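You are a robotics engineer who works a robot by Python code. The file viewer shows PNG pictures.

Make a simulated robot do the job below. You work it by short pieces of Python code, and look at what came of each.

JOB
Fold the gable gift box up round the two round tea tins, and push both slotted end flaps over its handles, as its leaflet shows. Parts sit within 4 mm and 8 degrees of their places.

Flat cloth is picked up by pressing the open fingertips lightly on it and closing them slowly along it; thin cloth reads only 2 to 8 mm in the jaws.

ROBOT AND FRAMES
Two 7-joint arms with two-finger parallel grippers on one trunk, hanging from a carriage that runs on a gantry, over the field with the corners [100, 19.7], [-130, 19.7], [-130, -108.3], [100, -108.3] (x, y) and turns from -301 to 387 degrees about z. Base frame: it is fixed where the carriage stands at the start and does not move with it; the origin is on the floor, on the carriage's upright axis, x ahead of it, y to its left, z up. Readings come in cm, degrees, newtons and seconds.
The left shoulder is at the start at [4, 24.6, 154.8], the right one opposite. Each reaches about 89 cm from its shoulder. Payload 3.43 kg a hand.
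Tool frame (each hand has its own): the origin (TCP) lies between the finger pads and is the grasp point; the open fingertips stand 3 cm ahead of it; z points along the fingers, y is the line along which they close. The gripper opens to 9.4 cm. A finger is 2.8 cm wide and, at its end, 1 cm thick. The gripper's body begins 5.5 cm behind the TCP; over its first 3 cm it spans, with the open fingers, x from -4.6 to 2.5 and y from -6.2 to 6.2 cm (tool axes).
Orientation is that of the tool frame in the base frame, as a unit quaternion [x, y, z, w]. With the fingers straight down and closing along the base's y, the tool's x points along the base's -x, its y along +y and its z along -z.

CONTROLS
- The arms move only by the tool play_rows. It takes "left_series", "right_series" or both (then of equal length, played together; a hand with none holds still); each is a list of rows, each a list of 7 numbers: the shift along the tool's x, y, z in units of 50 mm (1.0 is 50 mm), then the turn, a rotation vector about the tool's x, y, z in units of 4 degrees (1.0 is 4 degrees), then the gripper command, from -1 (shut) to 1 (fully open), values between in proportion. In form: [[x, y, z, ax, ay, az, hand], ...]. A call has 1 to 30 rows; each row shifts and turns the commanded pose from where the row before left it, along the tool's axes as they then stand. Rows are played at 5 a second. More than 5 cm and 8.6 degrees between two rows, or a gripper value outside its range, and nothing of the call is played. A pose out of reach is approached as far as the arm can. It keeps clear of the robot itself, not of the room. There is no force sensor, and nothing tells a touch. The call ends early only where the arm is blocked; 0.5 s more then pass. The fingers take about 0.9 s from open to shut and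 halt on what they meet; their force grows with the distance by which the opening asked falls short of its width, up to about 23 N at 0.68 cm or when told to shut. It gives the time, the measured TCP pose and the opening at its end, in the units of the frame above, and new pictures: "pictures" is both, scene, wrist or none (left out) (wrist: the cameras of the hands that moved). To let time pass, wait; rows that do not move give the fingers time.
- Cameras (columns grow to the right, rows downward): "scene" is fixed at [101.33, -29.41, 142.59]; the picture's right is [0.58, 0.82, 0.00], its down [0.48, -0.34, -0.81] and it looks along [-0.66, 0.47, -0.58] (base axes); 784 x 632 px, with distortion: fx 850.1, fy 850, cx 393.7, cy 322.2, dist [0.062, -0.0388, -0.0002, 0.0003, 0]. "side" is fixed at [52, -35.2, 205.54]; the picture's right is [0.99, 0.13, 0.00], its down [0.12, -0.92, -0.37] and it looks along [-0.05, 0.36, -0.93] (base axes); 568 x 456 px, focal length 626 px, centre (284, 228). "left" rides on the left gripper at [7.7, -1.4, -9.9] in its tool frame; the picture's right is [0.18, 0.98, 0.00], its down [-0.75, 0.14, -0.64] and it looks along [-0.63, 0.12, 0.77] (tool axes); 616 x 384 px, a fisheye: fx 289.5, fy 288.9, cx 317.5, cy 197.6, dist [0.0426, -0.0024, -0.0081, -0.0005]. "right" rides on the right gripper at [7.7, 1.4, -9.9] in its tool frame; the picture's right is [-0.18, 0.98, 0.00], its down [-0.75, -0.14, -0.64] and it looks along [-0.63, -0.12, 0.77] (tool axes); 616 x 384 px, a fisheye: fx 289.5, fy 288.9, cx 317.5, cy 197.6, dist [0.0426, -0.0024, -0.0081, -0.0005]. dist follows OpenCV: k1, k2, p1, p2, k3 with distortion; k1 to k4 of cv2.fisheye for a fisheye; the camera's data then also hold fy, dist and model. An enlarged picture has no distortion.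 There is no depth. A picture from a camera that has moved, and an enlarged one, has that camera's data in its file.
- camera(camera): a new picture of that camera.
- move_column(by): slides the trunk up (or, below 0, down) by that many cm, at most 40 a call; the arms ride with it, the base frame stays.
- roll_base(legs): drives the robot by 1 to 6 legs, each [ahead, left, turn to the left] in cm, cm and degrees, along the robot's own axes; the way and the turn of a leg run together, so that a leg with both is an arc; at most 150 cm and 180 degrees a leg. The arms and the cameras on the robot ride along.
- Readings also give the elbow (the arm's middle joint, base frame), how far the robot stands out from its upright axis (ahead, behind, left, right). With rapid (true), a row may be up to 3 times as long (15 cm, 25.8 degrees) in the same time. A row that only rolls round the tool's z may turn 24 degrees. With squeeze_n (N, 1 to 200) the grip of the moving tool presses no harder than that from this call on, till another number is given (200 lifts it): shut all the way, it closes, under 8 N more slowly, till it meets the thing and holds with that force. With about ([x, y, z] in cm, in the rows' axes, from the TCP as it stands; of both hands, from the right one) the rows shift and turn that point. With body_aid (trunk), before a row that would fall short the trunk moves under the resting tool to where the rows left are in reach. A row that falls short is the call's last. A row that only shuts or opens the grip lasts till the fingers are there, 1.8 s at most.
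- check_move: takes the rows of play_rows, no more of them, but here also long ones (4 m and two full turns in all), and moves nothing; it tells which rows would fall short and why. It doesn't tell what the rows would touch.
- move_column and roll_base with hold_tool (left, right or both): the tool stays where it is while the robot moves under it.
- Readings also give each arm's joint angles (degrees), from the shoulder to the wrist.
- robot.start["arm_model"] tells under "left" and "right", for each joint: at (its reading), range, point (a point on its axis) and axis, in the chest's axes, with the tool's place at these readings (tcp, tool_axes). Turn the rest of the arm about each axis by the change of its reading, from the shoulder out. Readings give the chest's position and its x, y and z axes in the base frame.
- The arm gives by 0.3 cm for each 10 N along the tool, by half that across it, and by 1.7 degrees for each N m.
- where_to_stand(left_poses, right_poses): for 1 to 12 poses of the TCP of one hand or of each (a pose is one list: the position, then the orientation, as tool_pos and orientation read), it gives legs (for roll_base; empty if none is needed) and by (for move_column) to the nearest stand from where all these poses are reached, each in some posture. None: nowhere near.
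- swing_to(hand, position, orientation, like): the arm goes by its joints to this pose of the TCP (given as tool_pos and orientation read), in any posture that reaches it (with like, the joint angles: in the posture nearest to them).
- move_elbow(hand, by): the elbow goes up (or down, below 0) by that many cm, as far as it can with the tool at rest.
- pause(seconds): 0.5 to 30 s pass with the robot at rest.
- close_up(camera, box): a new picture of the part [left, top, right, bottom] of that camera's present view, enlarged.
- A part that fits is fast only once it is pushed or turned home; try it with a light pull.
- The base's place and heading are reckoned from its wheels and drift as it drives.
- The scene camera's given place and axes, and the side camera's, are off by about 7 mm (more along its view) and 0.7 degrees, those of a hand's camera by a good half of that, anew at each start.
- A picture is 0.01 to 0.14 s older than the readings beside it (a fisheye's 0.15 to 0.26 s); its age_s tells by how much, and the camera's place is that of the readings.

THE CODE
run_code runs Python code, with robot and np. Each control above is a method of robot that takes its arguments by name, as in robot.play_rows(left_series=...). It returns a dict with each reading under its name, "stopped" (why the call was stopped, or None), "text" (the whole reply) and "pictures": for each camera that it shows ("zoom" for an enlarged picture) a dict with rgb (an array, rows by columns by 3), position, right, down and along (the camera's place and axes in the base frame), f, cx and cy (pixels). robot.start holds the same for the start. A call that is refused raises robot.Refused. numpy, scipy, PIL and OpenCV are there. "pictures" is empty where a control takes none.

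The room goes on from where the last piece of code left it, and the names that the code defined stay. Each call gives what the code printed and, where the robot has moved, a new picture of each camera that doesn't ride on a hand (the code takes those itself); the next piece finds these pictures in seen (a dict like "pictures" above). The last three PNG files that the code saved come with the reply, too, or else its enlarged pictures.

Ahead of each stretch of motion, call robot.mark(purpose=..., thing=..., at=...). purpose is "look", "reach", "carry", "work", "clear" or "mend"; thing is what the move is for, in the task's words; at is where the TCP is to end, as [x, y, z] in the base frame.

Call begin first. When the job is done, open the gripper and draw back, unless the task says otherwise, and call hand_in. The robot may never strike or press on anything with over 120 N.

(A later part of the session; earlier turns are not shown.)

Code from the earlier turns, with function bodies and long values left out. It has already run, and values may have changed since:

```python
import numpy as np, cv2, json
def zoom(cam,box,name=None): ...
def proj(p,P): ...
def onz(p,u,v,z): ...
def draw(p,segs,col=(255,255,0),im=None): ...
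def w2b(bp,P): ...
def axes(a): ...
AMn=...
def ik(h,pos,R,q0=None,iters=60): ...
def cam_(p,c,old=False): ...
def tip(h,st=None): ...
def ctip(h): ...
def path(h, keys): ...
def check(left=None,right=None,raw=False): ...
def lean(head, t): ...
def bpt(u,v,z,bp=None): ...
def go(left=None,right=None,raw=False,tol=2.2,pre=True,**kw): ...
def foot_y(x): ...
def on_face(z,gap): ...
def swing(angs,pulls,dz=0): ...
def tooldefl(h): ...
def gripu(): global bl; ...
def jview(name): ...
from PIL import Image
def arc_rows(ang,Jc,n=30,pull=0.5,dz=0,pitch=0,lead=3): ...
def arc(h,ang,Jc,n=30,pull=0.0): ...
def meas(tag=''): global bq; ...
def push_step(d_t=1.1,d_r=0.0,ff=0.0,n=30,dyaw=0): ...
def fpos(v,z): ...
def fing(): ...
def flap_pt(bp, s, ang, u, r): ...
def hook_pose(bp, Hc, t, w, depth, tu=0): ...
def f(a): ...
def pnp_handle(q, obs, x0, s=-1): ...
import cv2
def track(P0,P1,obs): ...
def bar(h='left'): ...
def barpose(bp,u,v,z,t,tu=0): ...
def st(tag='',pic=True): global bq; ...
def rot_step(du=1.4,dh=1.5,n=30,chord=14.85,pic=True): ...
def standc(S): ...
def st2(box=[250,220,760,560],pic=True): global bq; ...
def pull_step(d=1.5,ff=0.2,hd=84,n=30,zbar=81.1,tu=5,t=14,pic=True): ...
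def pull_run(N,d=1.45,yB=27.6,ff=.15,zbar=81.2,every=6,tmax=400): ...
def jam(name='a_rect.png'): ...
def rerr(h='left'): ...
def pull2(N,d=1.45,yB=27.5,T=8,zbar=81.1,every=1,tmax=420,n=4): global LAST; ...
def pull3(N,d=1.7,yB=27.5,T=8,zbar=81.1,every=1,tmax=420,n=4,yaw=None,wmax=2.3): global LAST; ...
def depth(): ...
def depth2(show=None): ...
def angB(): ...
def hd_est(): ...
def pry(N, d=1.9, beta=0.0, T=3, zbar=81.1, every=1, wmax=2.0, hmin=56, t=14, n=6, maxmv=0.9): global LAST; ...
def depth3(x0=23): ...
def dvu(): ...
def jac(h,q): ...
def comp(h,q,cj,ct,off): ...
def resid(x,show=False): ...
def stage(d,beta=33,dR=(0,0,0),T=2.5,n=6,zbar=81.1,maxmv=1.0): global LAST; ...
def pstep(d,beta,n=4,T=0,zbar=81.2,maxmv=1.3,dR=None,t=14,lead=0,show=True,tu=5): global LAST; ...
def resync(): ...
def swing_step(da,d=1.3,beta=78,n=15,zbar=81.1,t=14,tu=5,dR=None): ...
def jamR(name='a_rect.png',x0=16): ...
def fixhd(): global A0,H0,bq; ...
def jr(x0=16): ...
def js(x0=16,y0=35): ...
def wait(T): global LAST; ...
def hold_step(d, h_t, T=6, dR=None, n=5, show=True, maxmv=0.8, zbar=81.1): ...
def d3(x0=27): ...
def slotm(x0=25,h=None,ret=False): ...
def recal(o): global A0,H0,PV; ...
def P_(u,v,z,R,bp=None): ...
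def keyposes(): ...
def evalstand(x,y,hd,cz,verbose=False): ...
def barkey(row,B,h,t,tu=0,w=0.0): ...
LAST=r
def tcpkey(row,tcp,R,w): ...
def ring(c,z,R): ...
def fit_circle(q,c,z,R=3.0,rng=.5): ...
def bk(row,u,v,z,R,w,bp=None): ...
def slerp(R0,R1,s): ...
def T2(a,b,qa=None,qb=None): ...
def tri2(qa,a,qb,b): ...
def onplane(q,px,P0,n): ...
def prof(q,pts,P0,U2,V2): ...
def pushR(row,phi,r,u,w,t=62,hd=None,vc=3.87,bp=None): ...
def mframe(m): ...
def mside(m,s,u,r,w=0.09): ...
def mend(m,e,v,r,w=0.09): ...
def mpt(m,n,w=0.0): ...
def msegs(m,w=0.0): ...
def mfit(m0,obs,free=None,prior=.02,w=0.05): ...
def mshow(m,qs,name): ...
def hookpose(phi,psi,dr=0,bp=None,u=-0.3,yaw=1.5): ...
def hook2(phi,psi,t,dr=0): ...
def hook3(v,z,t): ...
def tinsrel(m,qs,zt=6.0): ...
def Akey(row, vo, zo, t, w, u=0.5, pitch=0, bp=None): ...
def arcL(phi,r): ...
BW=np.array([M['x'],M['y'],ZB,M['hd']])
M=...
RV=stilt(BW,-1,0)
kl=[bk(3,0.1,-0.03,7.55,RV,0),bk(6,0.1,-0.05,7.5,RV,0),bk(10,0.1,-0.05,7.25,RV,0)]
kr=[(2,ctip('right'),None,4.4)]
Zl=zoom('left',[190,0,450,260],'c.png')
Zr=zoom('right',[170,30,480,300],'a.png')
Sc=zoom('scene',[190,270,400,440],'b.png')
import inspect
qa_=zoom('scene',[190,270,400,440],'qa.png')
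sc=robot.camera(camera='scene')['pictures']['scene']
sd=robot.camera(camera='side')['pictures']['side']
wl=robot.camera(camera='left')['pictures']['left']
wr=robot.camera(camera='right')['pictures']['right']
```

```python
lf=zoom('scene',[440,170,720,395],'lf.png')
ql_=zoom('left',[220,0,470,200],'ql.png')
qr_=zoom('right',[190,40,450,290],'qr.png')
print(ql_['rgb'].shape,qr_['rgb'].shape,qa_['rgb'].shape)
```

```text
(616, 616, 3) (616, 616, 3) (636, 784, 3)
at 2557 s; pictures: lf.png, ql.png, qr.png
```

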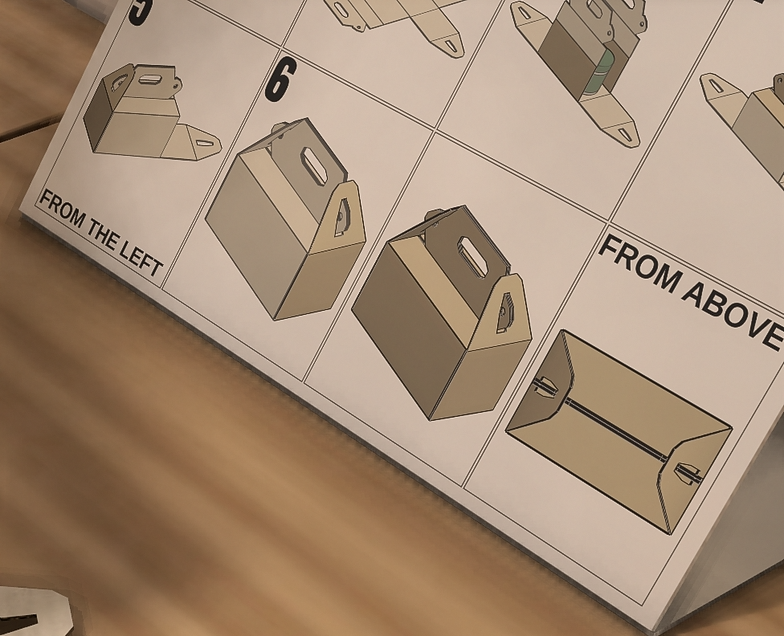

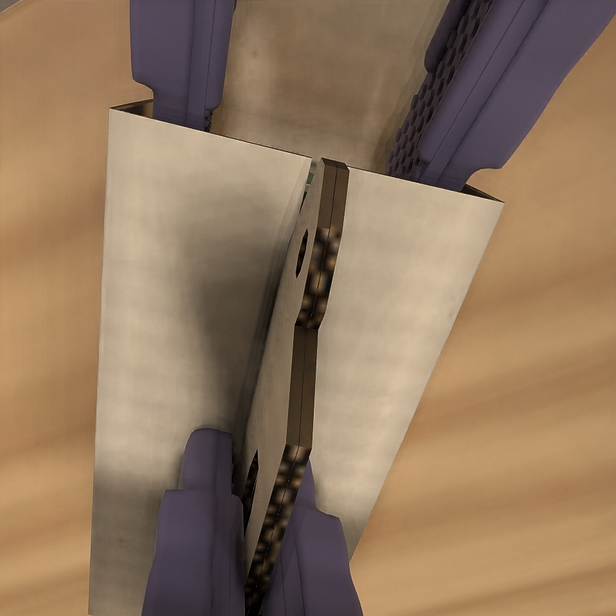

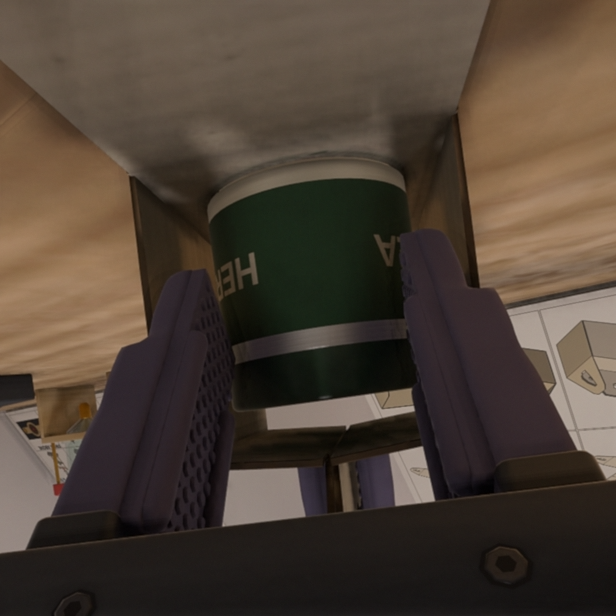

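```python
A_=cam_(qa_,'scene');L_=cam_(ql_,'left');R_=cam_(qr_,'right')
M0=dict(M);M0.update(L1=90,L2=90,L3=-90,R1=90,R2=90,R3=-90)
obs=[(A_,dict(cRN=(165,584),cRF=(620,570),wRN=(145,398),wRF=(613,383),rRN=(155,307),rRF=(611,294),hRN=(187,246),hRF=(571,236),tRN=(241,155),tRF=(506,148))),
(L_,dict(wRN=(110,109),wLN=(504,203),tRN=(289,446),tLN=(311,448))),
(R_,dict(cRN=(131,176),cLN=(457,114)))]
M1=mfit(M0,obs,free=['x','y','hd','L1','L2','L3','R1','R2','R3'],w=0.12)
mshow(M1,[A_,L_,R_],'m.png')
for n in ['wRN','wLN','rRN','rLN','hRN','hLN','tRN','tLN']:
    P=mpt(M1,n,0.09);print(n,w2b(BW,P).round(2),(P[2]-78).round(2))
```

```text
{'x': 34.49, 'y': 5.3, 'z': 78.05, 'hd': 57.1, 'roll': 0.0, 'pitch': 0.2, 'L1': 87.6, 'L2': 93.0, 'L3': -90.8, 'R1': 90.2, 'R2': 87.5, 'R3': -86.3, 'N1': 1.9, 'N2': 0.0, 'F1': -0.4, 'F2': 20.4} res px med/max 1.9 14.3
wRN [[-6.92  3.9 ]] 7.33
wLN [[-6.87 -3.94]] 7.32
rRN [[-6.89  0.34]] 7.38
rLN [[-6.89 -0.38]] 7.2
hRN [[-5.7  0.2]] 9.77
hLN [[-5.7  -0.29]] 9.59
tRN [[-3.94  0.13]] 12.99
tLN [[-3.94 -0.3 ]] 12.81
at 2557 s; pictures: none, as the robot has not moved
```

View m.png

```text
The path m.png is not an absolute path, it should start with `/`. Maybe you meant /m.png?
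```

```python
import os;print(os.getcwd())
mshow(M1,[A_,L_,R_],'m.png')
Image.open('m.png').save('m2.png')
```

```text
/workdir/runs/start0
at 2557 s; pictures: none, as the robot has not moved
```

View /workdir/runs/start0/m.png

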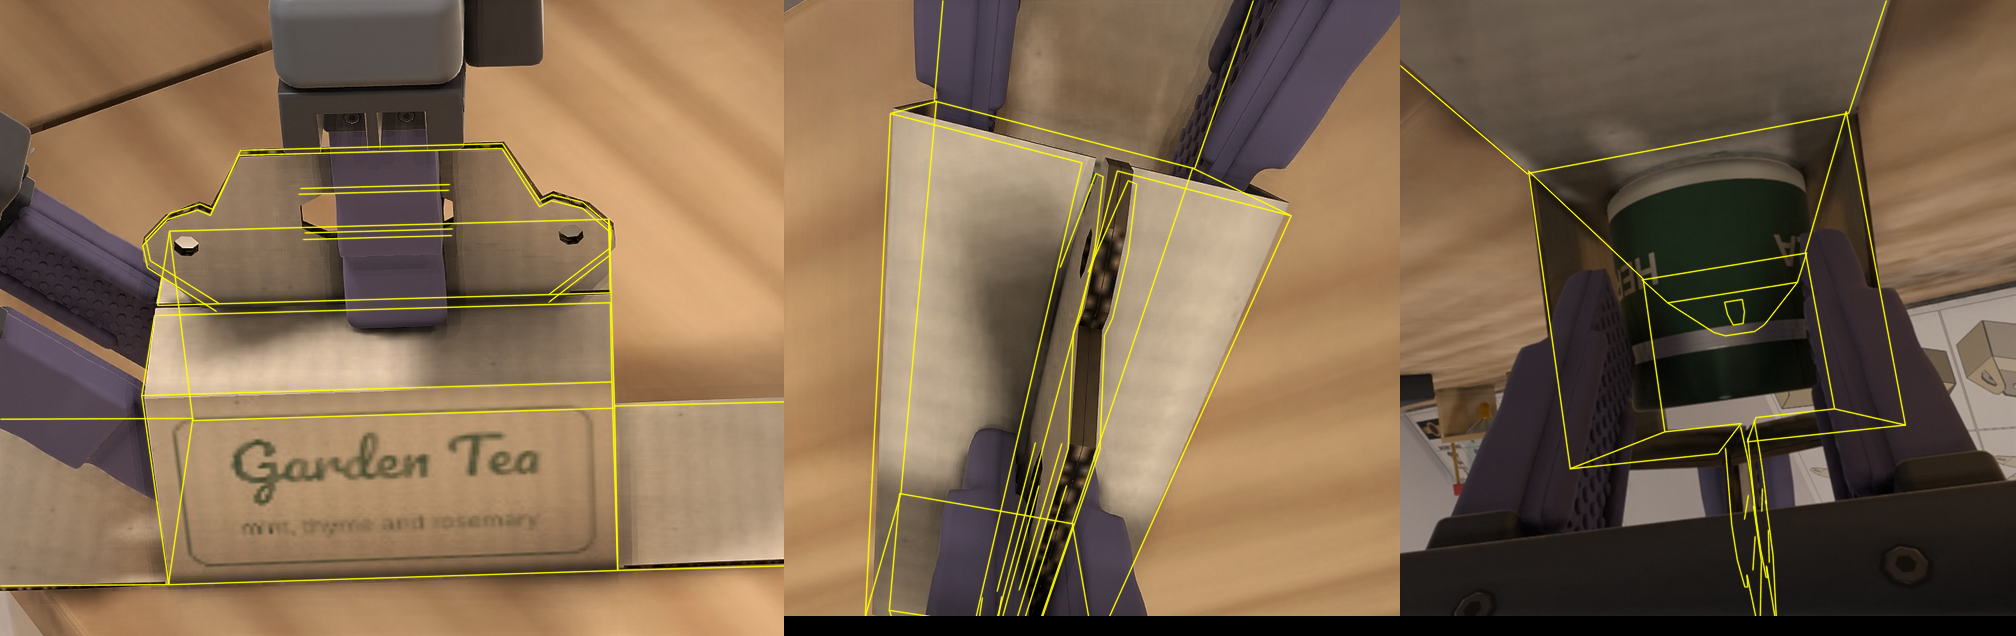

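```python
qh=zoom('scene',[70,200,370,440]);H_=cam_(qh,'scene')
im=H_['rgb'].copy()
segs=[]
for u in range(-30,11,2): segs.append((bpt(u,0,78,BW),bpt(u,0,78+28,BW)))
for z in range(0,29,2): segs.append((bpt(-30,0,78+z,BW),bpt(10,0,78+z,BW)))
im2=draw(H_,segs,(0,255,255))
im=(0.7*im+0.3*im2).astype(np.uint8)
for u in range(-30,11,10):
    for z in range(0,29,10):
        p=proj(H_,bpt(u,0,78+z,BW))[0];cv2.circle(im,tuple(p.astype(int)),3,(255,0,0),-1);cv2.putText(im,f'{u},{z}',tuple(p.astype(int)+3),0,0.4,(255,255,0),1)
Image.fromarray(im).resize((1176,954)).save('h.png')
print(H_['position'],w2b(BW,np.array(H_['position'])))
```

```text
[101.27 -29.47 143.5 ] [[ 6.43 75.19]]
at 2557 s; pictures: h.png
```

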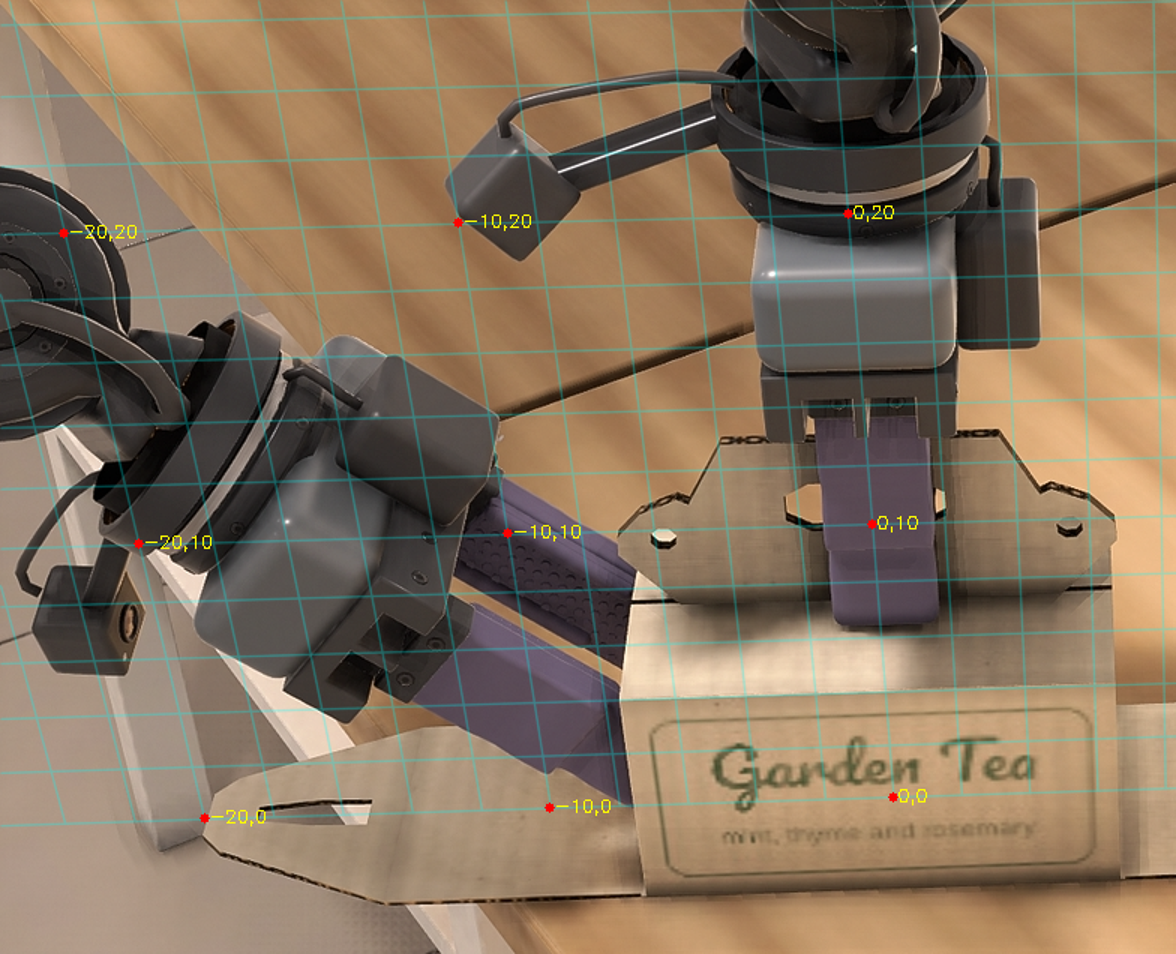

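```python
def flapC(n1,n2,d,off=0.1):
    a=np.radians(n1);b=np.radians(n1+n2)
    return np.array([-6.8-7.38*np.cos(a)-d*np.cos(b)-off*np.sin(b),0.1+7.38*np.sin(a)+d*np.sin(b)-off*np.cos(b)])
def fkey(row,n1,n2,d,t,w=1.3,bp=None,v=0,dh=0):
    bp=BW if bp is None else bp
    C=flapC(n1,n2,d)-1.2*np.array([np.cos(np.radians(t)),np.sin(np.radians(t))])
    return bk(row,C[0],v,C[1],lean(bp[3]+dh,t),w,bp)
for n1,n2 in [(0,0),(15,5),(30,10),(45,15),(60,15),(75,15),(90,15),(90,30)]: print(n1,n2,flapC(n1,n2,3.8).round(2))
hd=BW[3]
K1=[bk(3,-10,0,4.2,lean(hd,50),4.4),bk(7,-20,0,3.0,lean(hd,50),1.3),bk(9,-21.7,0,0.3,lean(hd,50),1.3),bk(11,-21.4,0,-2.5,lean(hd,50),1.3),bk(13,-18.9,0,-3.2,lean(hd,50),1.3),
    fkey(16,10,3,3.8,50),fkey(19,30,10,3.8,52),fkey(22,50,14,3.8,55),fkey(26,70,14,3.8,58)]
check(right=K1)
```

```text
0 0 [-17.98   0.  ]
15 5 [-17.53   3.22]
30 10 [-16.17   6.16]
45 15 [-14.01   8.56]
60 15 [-11.57  10.14]
75 15 [-8.81 11.03]
90 15 [-5.91 11.18]
90 30 [-4.99 10.82]
right_series 26 max step 3.0 turn 1.1
every row is in reach
at 2557 s; pictures: scene, side
```

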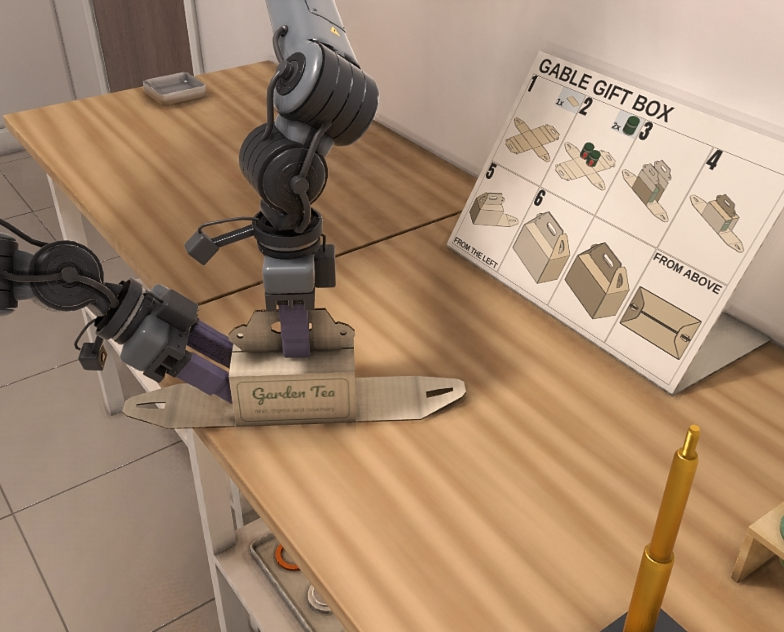

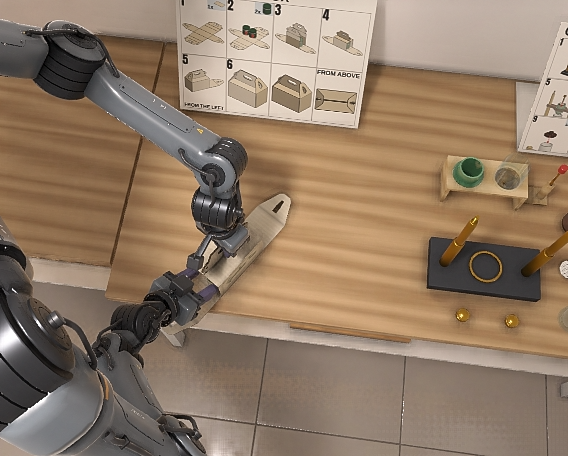

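```python
a=zoom('scene',[455,180,585,290],'l5.png');b=zoom('scene',[610,150,770,280],'l4.png')
def jtraj(h,keys,step=2):
    O_=np.array(LAST['chest position']);Rb=np.array(LAST['chest axes']).T;q=np.array(LAST[h+'_joint angles'],float)
    P=path(h,keys)
    for i,(p,R,w) in enumerate(P):
        q,err,m=ik(h,Rb.T@(p-O_),Rb.T@R,q,iters=30)
        if i%step==0 or i==len(P)-1: print(i+1,q.round(0),round(err,2),round(m,1))
jtraj('right',K1)
print(AMn['right']['rg'])
```

```text
1 [-12.  23. -69.  83.  45. -17.  27.] 0.0 38.8
3 [-20.  23. -60.  86.  43. -12.  21.] 0.0 41.2
5 [-26.  24. -61.  86.  45.  -7.  21.] 0.0 38.6
7 [-30.  24. -61.  83.  48.  -1.  22.] 0.0 36.1
9 [-30.  20. -60.  75.  47.   4.  25.] 0.0 36.2
11 [-28.  16. -58.  66.  45.   7.  27.] 0.0 38.3
13 [-25.  15. -58.  64.  44.   6.  28.] 0.0 38.4
15 [-26.  19. -60.  73.  45.   2.  25.] 0.0 39.1
17 [-28.  23. -61.  82.  46.  -2.  22.] 0.0 37.6
19 [-29.  24. -60.  88.  47.  -3.  20.] 0.0 36.8
21 [-29.  25. -60.  92.  47.  -4.  17.] 0.0 36.7
23 [-28.  25. -59.  94.  47.  -4.  16.] 0.0 37.3
25 [-27.  24. -58.  94.  46.  -4.  15.] 0.0 38.2
26 [-27.  24. -57.  94.  46.  -4.  15.] 0.0 38.4
[[ -66.  170.]
 [ -23.  147.]
 [-147.  147.]
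 [   2.  144.]
 [ -84.   84.]
 [-115.  115.]
 [-172.  172.]]
at 2557 s; pictures: l5.png, l4.png
```

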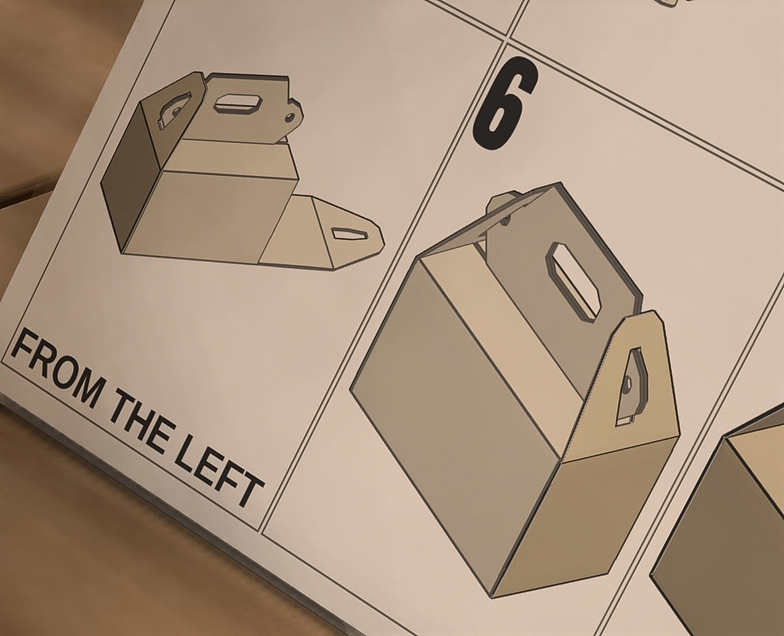

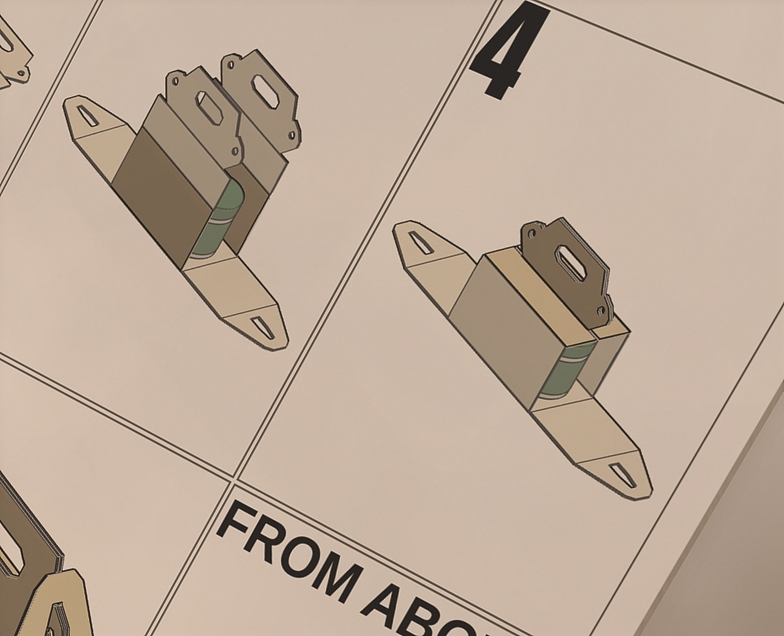

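```python
robot.mark(purpose='reach',thing='near slotted end flap',at=list(bpt(-18.9,0,74.8,BW)-3*lean(hd,50)[:,2]))
r=go(right=K1[:5],pictures='wrist')
qa_=zoom('scene',[60,260,400,470],'qa.png')
qr_=zoom('right',[150,0,490,300],'qr.png')
ql_=zoom('left',[220,0,470,200],'ql.png')
print(w2b(BW,tip('left')),tip('left')[2]-78)
```

```text
t 2560.3 stopped None chest [5.0, -14.59, 148.78]
right tip [ 24.4  -10.52  74.88] err [ 0.15 -0.11  0.08] rot err [-0.05 -0.17  0.26] w 1.33 q [-6.5, 19.2, -97.9, 58.5, 63.1, -16.5, 51.3]
[[ 0.21 -0.02]] 7.520030032465087
at 2560 s; pictures: scene, side, qa.png, qr.png, ql.png
```

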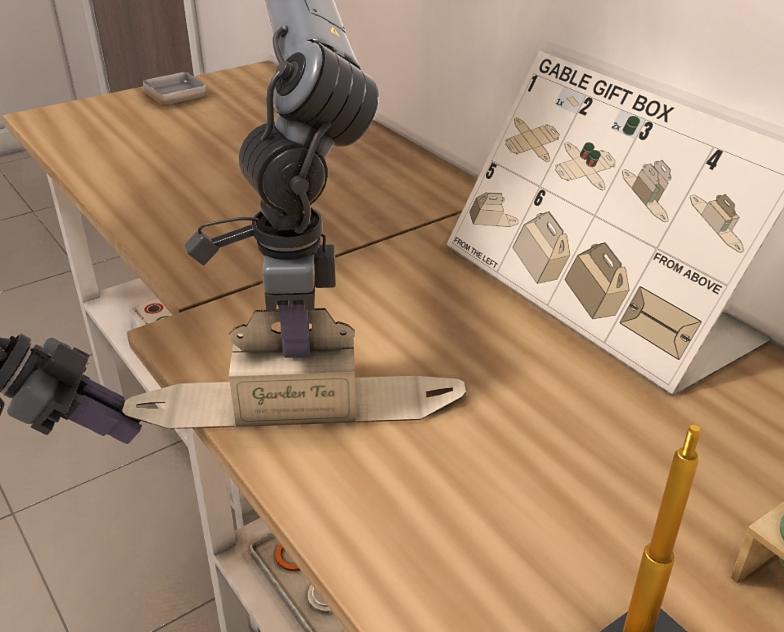

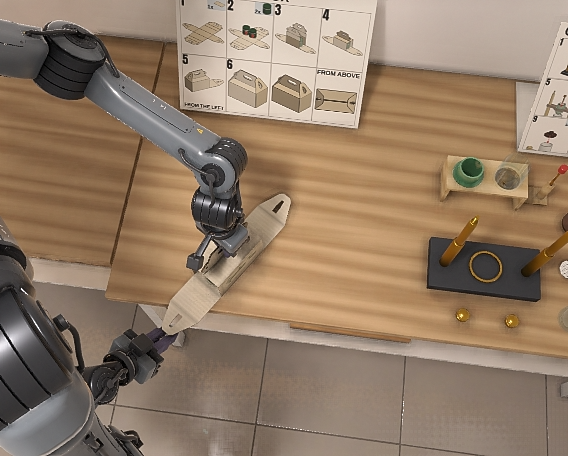

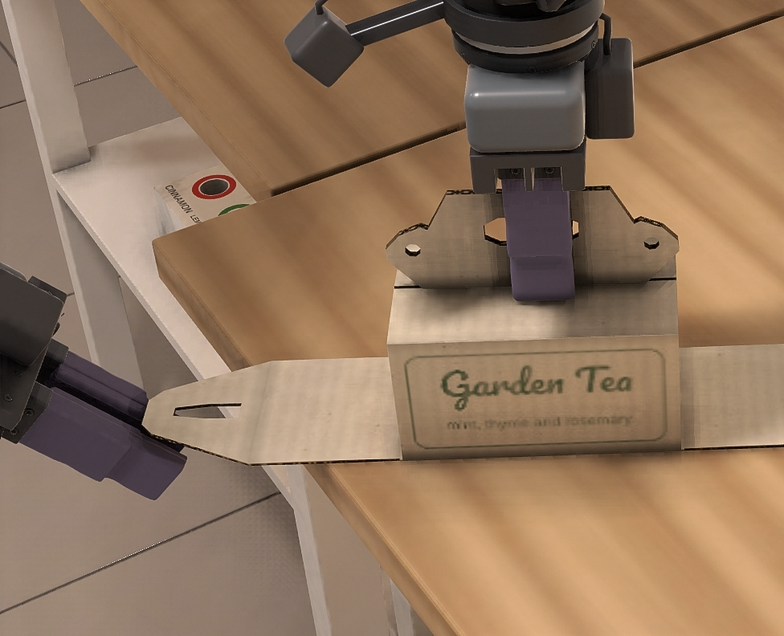

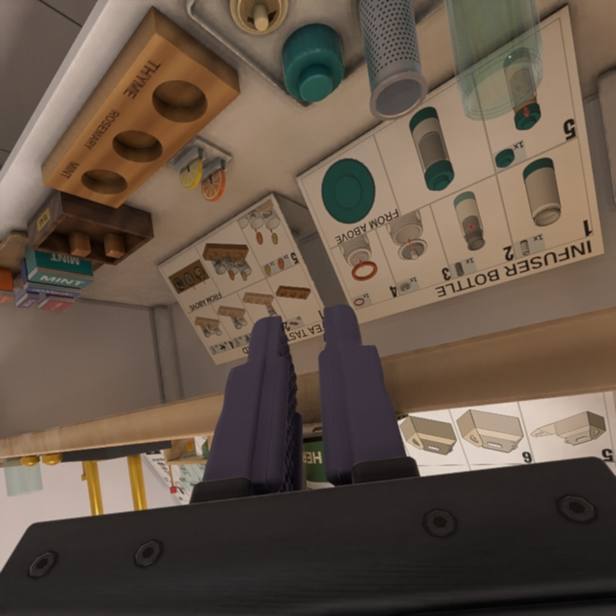

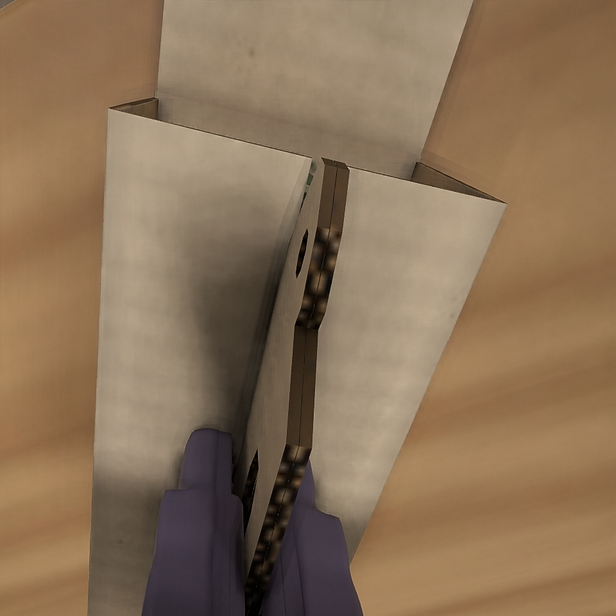

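```python
K2=[fkey(3,10,3,3.8,50,v=-.1),fkey(7,30,10,3.8,52,v=-.1),fkey(11,50,14,3.8,55,v=-.1),fkey(16,72,14,3.8,58,v=-.1)]
robot.mark(purpose='work',thing='near slotted end flap',at=list(K2[-1][1]-3*K2[-1][2][:,2]))
r=go(right=K2,pictures='wrist')
qa_=zoom('scene',[130,240,400,450],'qa.png')
qr_=zoom('right',[190,40,450,290],'qr.png')
ql_=zoom('left',[220,0,470,200],'ql.png')
for h in('left','right'):print(w2b(BW,tip(h)),tip(h)[2]-78)
```

```text
t 2563.7 stopped None chest [5.0, -14.59, 148.82]
right tip [28.86 -2.84 87.85] err [-0.03  0.07 -0.03] rot err [0.07 0.1  0.29] w 1.33 q [-0.3, 29.8, -96.7, 90.1, 69.8, -21.3, 31.3]
[[0.2 0. ]] 7.510030032465096
[[-10.04  -0.18]] 9.85023022660603
at 2564 s; pictures: scene, side, qa.png, qr.png, ql.png
```

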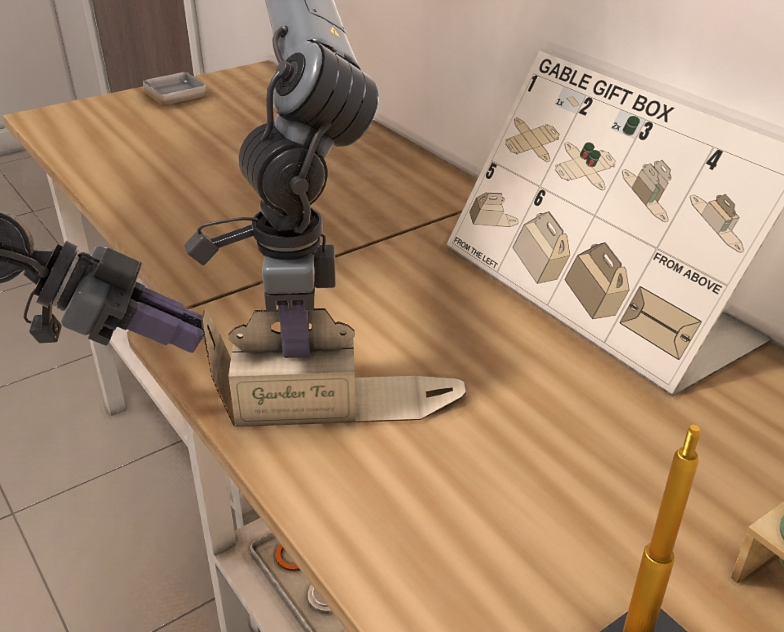

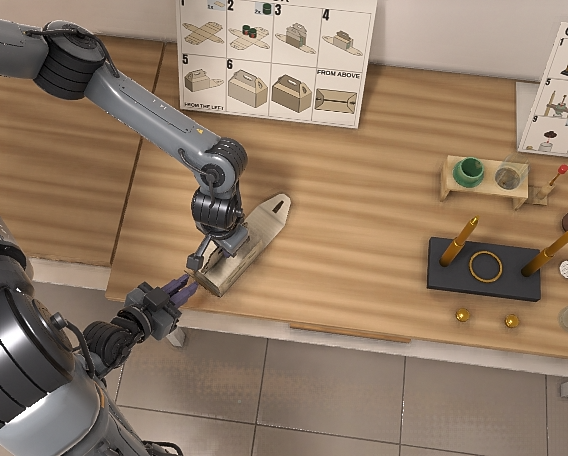

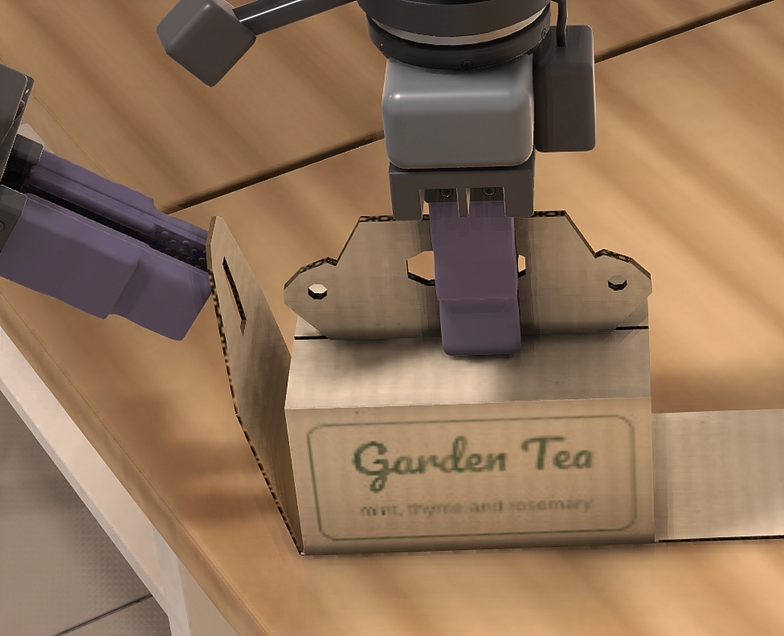

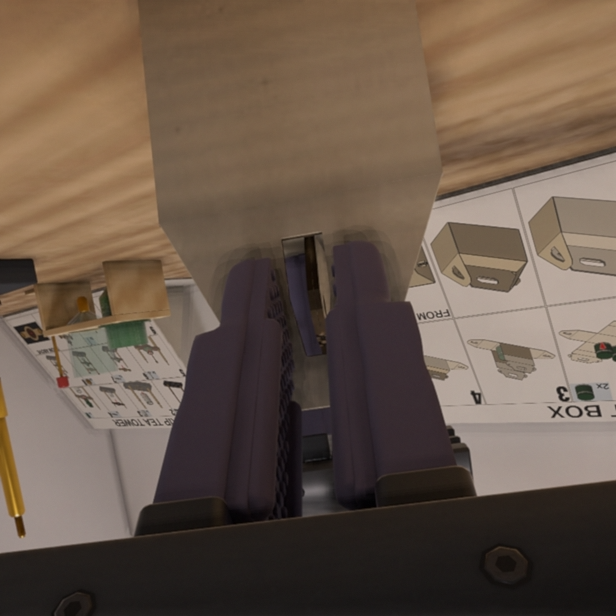

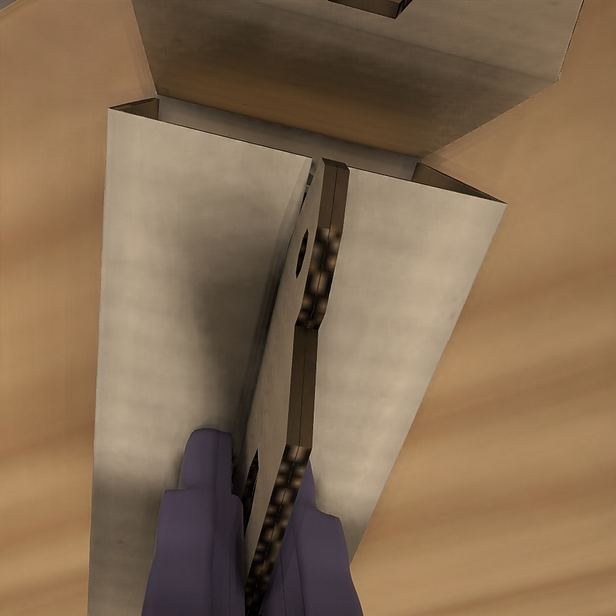

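```python
ql2=zoom('left',[270,0,440,130],'ql2.png')
qr2=zoom('right',[280,110,360,190],'qr2.png')
A_=cam_(qa_,'scene');L_=cam_(ql_,'left');R_=cam_(qr_,'right')
# left-camera points on known planes
for n,px,z in [('cRN',(158,97),78.18),('cLN',(420,160),78.18),('wRN',(108,109),85.45),('wLN',(506,204),85.45),('earR',(324,158),87.3),('earL',(350,166),87.3),('hookR',(299,322),89.1),('hookL',(321,325),89.1),('tRN',(289,446),90.9),('tLN',(311,448),90.9),('gLN',(558,79),85.2)]:
    P=onz(L_,px,z);print(n,w2b(BW,P).round(2))
```

```text
Traceback (most recent call last):
  File "code242", line 6, in <module>
    P=onz(L_,px,z);print(n,w2b(BW,P).round(2))
TypeError: onz() missing 1 required positional argument: 'z'
at 2564 s; pictures: ql2.png, qr2.png
```

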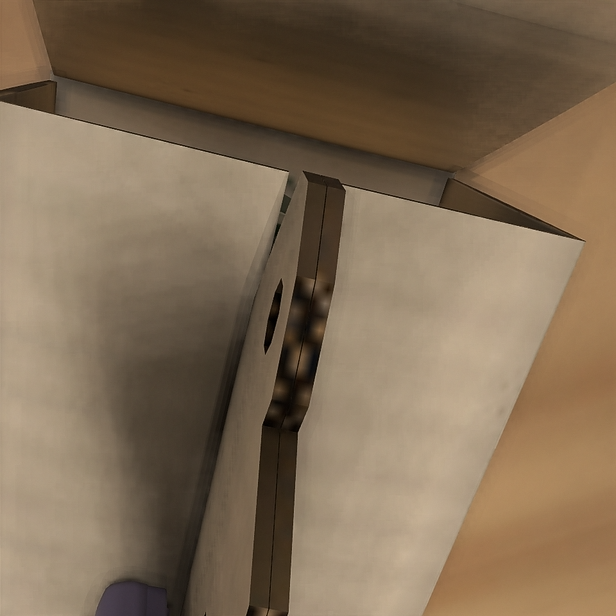

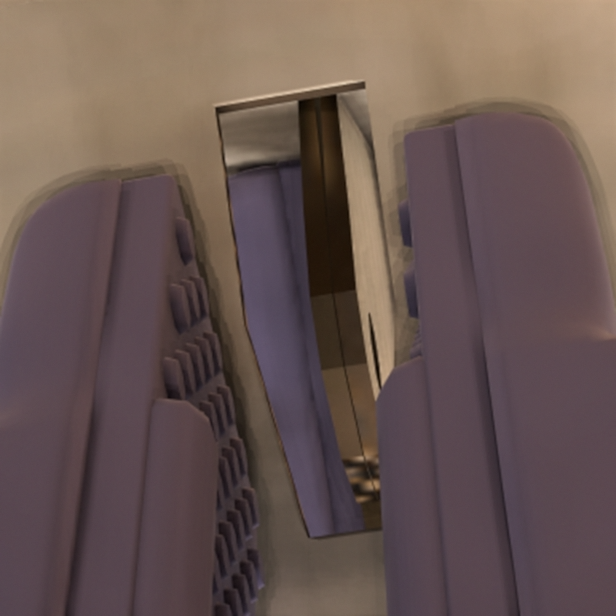

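```python
for n,px,z in [('cRN',(158,97),78.18),('cLN',(420,160),78.18),('fRN',(155,95),78.18),('fLN',(420,156),78.18),('wRN',(108,109),85.45),('wLN',(506,204),85.45),('earR',(324,158),87.3),('earL',(350,166),87.3),('hookR',(299,322),89.1),('hookL',(321,325),89.1),('tRN',(289,446),90.9),('tLN',(311,448),90.9),('gLN',(558,79),85.2),('slotL',(396,16),86.2)]:
    P=onz(L_,*px,z);print(n,w2b(BW,P).round(2))
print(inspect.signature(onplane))
R2=cam_(qr2,'right')
def onu(q,px,u,bp=None):
    bp=BW if bp is None else bp
    U,V=axes(bp[3]);o=np.array(q['position']);d=np.array(q['right'])*(px[0]-q['cx'])/q['f']+np.array(q['down'])*(px[1]-q['cy'])/q['f']+np.array(q['along'])
    t=((bpt(u,0,0,bp)-o)@U)/(d@U);P=o+t*d;return np.r_[w2b(bp,P)[0],P[2]-78].round(2)
for n,px,u in [('slot R',(215,104),-9.1),('slot L',(364,81),-9.1),('slot top R',(311,538),-9.3),('slot kneeR',(247,330),-9.2),('ear R',(311,296),-6.85),('ear L',(356,289),-6.85),('ear2 R',(318,372),-6.85),('ear2 L',(364,364),-6.85)]:
    print(n,onu(R2,px,u))
for n,px,u in [('gR',(159,220),-9.0),('gL',(442,170),-9.0)]: print(n,onu(R_,px,u))
```

```text
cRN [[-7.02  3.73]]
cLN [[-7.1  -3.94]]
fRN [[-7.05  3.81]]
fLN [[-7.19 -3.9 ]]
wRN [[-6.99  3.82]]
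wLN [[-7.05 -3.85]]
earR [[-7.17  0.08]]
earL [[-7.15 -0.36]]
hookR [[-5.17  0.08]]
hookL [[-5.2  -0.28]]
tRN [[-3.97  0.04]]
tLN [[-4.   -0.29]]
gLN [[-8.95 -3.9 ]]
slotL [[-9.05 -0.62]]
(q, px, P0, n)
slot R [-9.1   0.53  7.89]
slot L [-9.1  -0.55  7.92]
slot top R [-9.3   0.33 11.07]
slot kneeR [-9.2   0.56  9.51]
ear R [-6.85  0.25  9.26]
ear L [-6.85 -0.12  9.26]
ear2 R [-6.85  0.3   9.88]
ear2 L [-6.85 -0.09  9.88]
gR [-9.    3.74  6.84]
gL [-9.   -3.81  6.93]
at 2564 s; pictures: none, as the robot has not moved
```

```python
K3=[fkey(4,84,14,3.8,60,v=0.05),fkey(9,90,19,3.7,60,v=0.05)]
robot.mark(purpose='work',thing='near slotted end flap',at=list(K3[-1][1]-3*K3[-1][2][:,2]))
r=go(right=K3,pictures='wrist')
qa_=zoom('scene',[190,290,320,400],'qa.png')
qr_=zoom('right',[240,70,400,230],'qr.png')
ql_=zoom('left',[250,0,450,180],'ql.png')
for h in('left','right'):print(w2b(BW,tip(h)),tip(h)[2]-78)
```

```text
t 2565.7 stopped None chest [4.99, -14.6, 148.82]
right tip [31.15  0.06 88.04] err [ 0.09 -0.15  0.08] rot err [-0.05  0.22  0.3 ] w 1.33 q [2.0, 28.7, -94.4, 88.4, 66.7, -21.5, 32.5]
[[ 0.15 -0.01]] 7.620060064629541
[[-6.37  0.19]] 10.042758625864835
at 2566 s; pictures: scene, side, qa.png, qr.png, ql.png
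```

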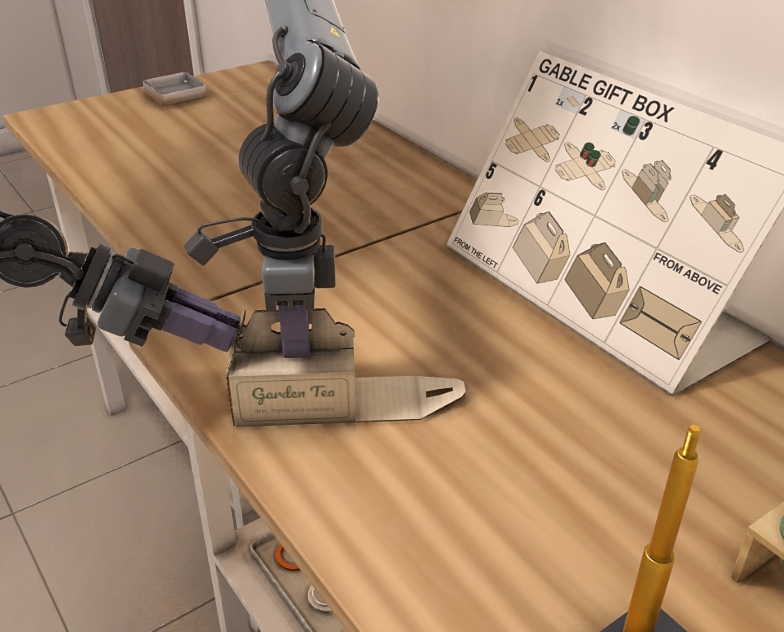

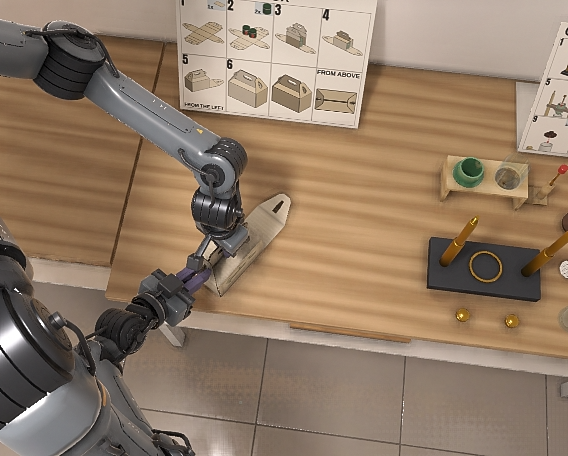

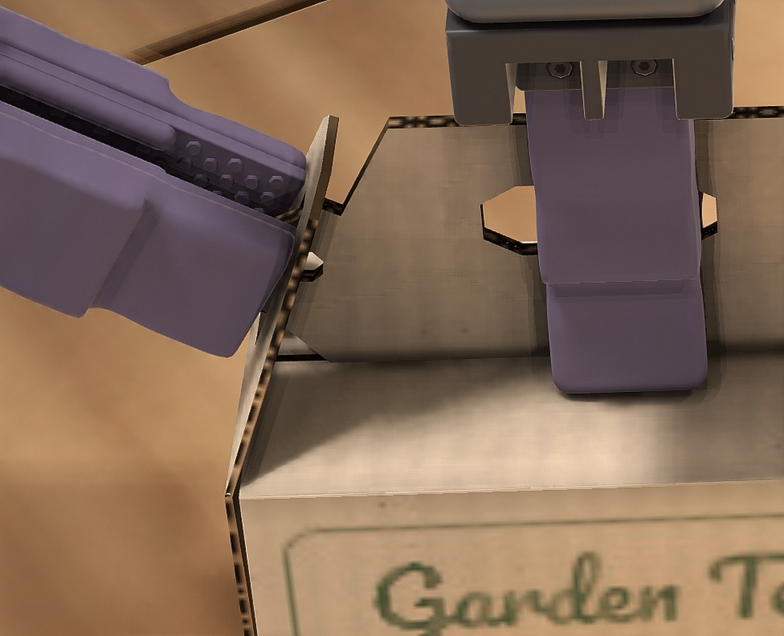

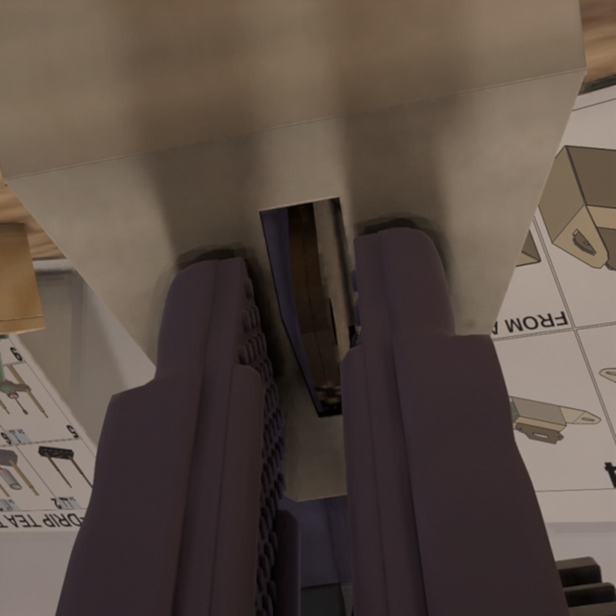

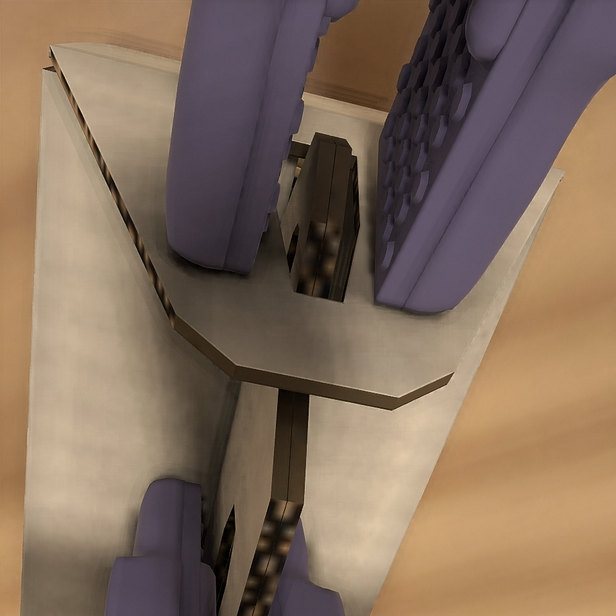

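```python
K4=[fkey(7,90,32,3.7,60,v=0.0)]
robot.mark(purpose='work',thing='near slotted end flap',at=list(K4[-1][1]-3*K4[-1][2][:,2]))
r=go(right=K4,pictures='wrist')
qa_=zoom('scene',[190,290,320,400],'qa.png')
qr_=zoom('right',[240,70,400,230],'qr.png')
ql_=zoom('left',[250,0,450,180],'ql.png')
for h in('left','right'):print(w2b(BW,tip(h)),tip(h)[2]-78,w2b(BW,ctip(h)),ctip(h)[2]-78)
```

```text
t 2567.2 stopped None chest [4.88, -14.67, 148.97]
right tip [31.33  0.43 87.89] err [-0.12 -0.44  0.26] rot err [ 0.11 -0.03 -0.01] w 1.33 q [2.1, 28.2, -94.0, 87.5, 66.6, -21.1, 32.8]
[[ 0.35 -0.12]] 7.530029979913465 [[ 0.1  -0.05]] 7.25
[[-5.96  0.14]] 9.894903799131754 [[-5.52 -0.  ]] 9.631539397660774
at 2567 s; pictures: scene, side, qa.png, qr.png, ql.png
```

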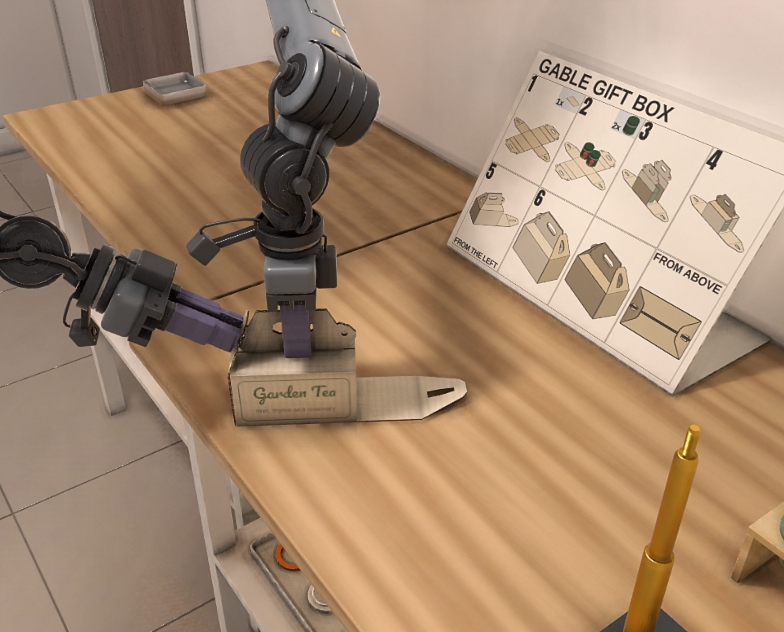

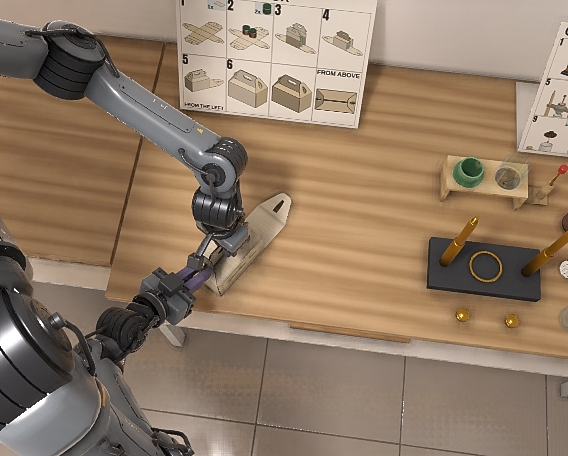

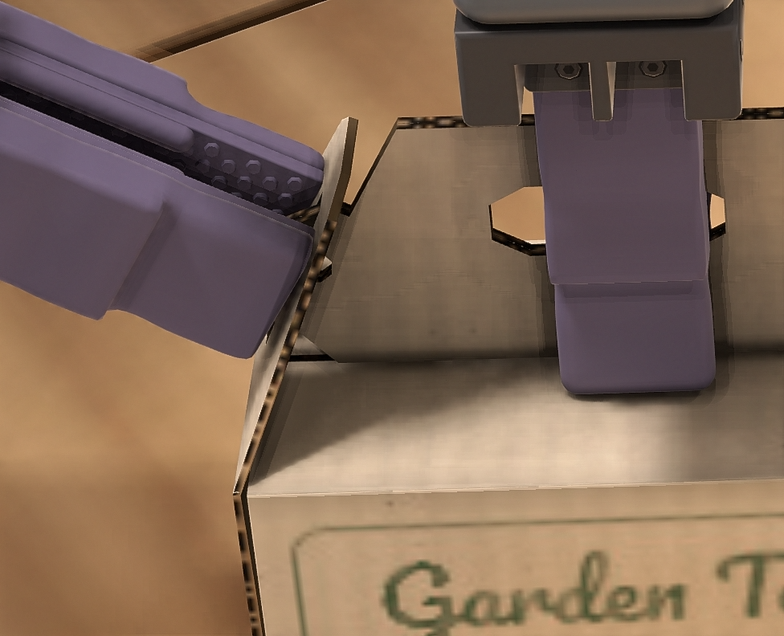

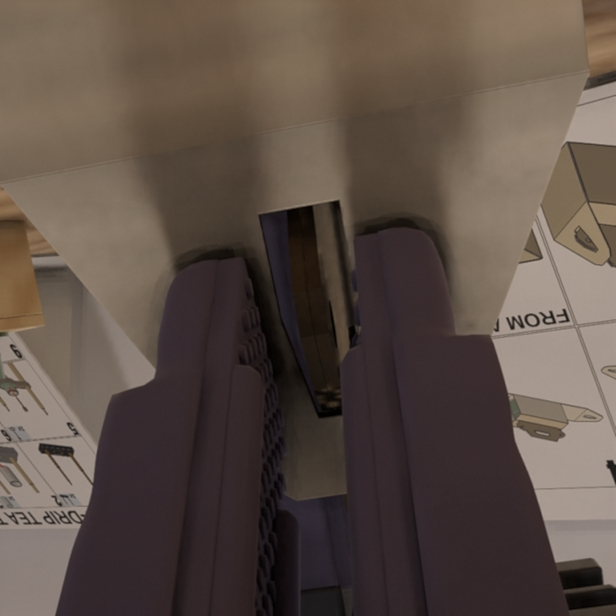

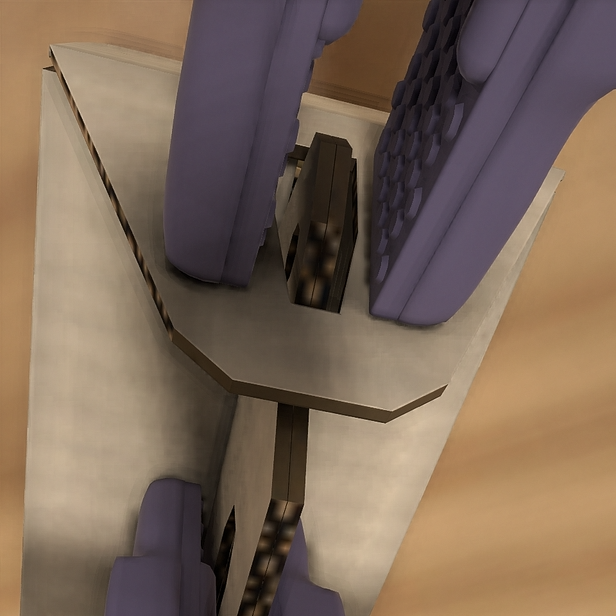

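```python
qz=zoom('scene',[220,300,280,350],'qz.png')
qz2=zoom('scene',[310,300,370,350],'qz2.png')
ql2=zoom('left',[320,30,400,110],'ql2.png')
```

```text
at 2567 s; pictures: qz.png, qz2.png, ql2.png
```

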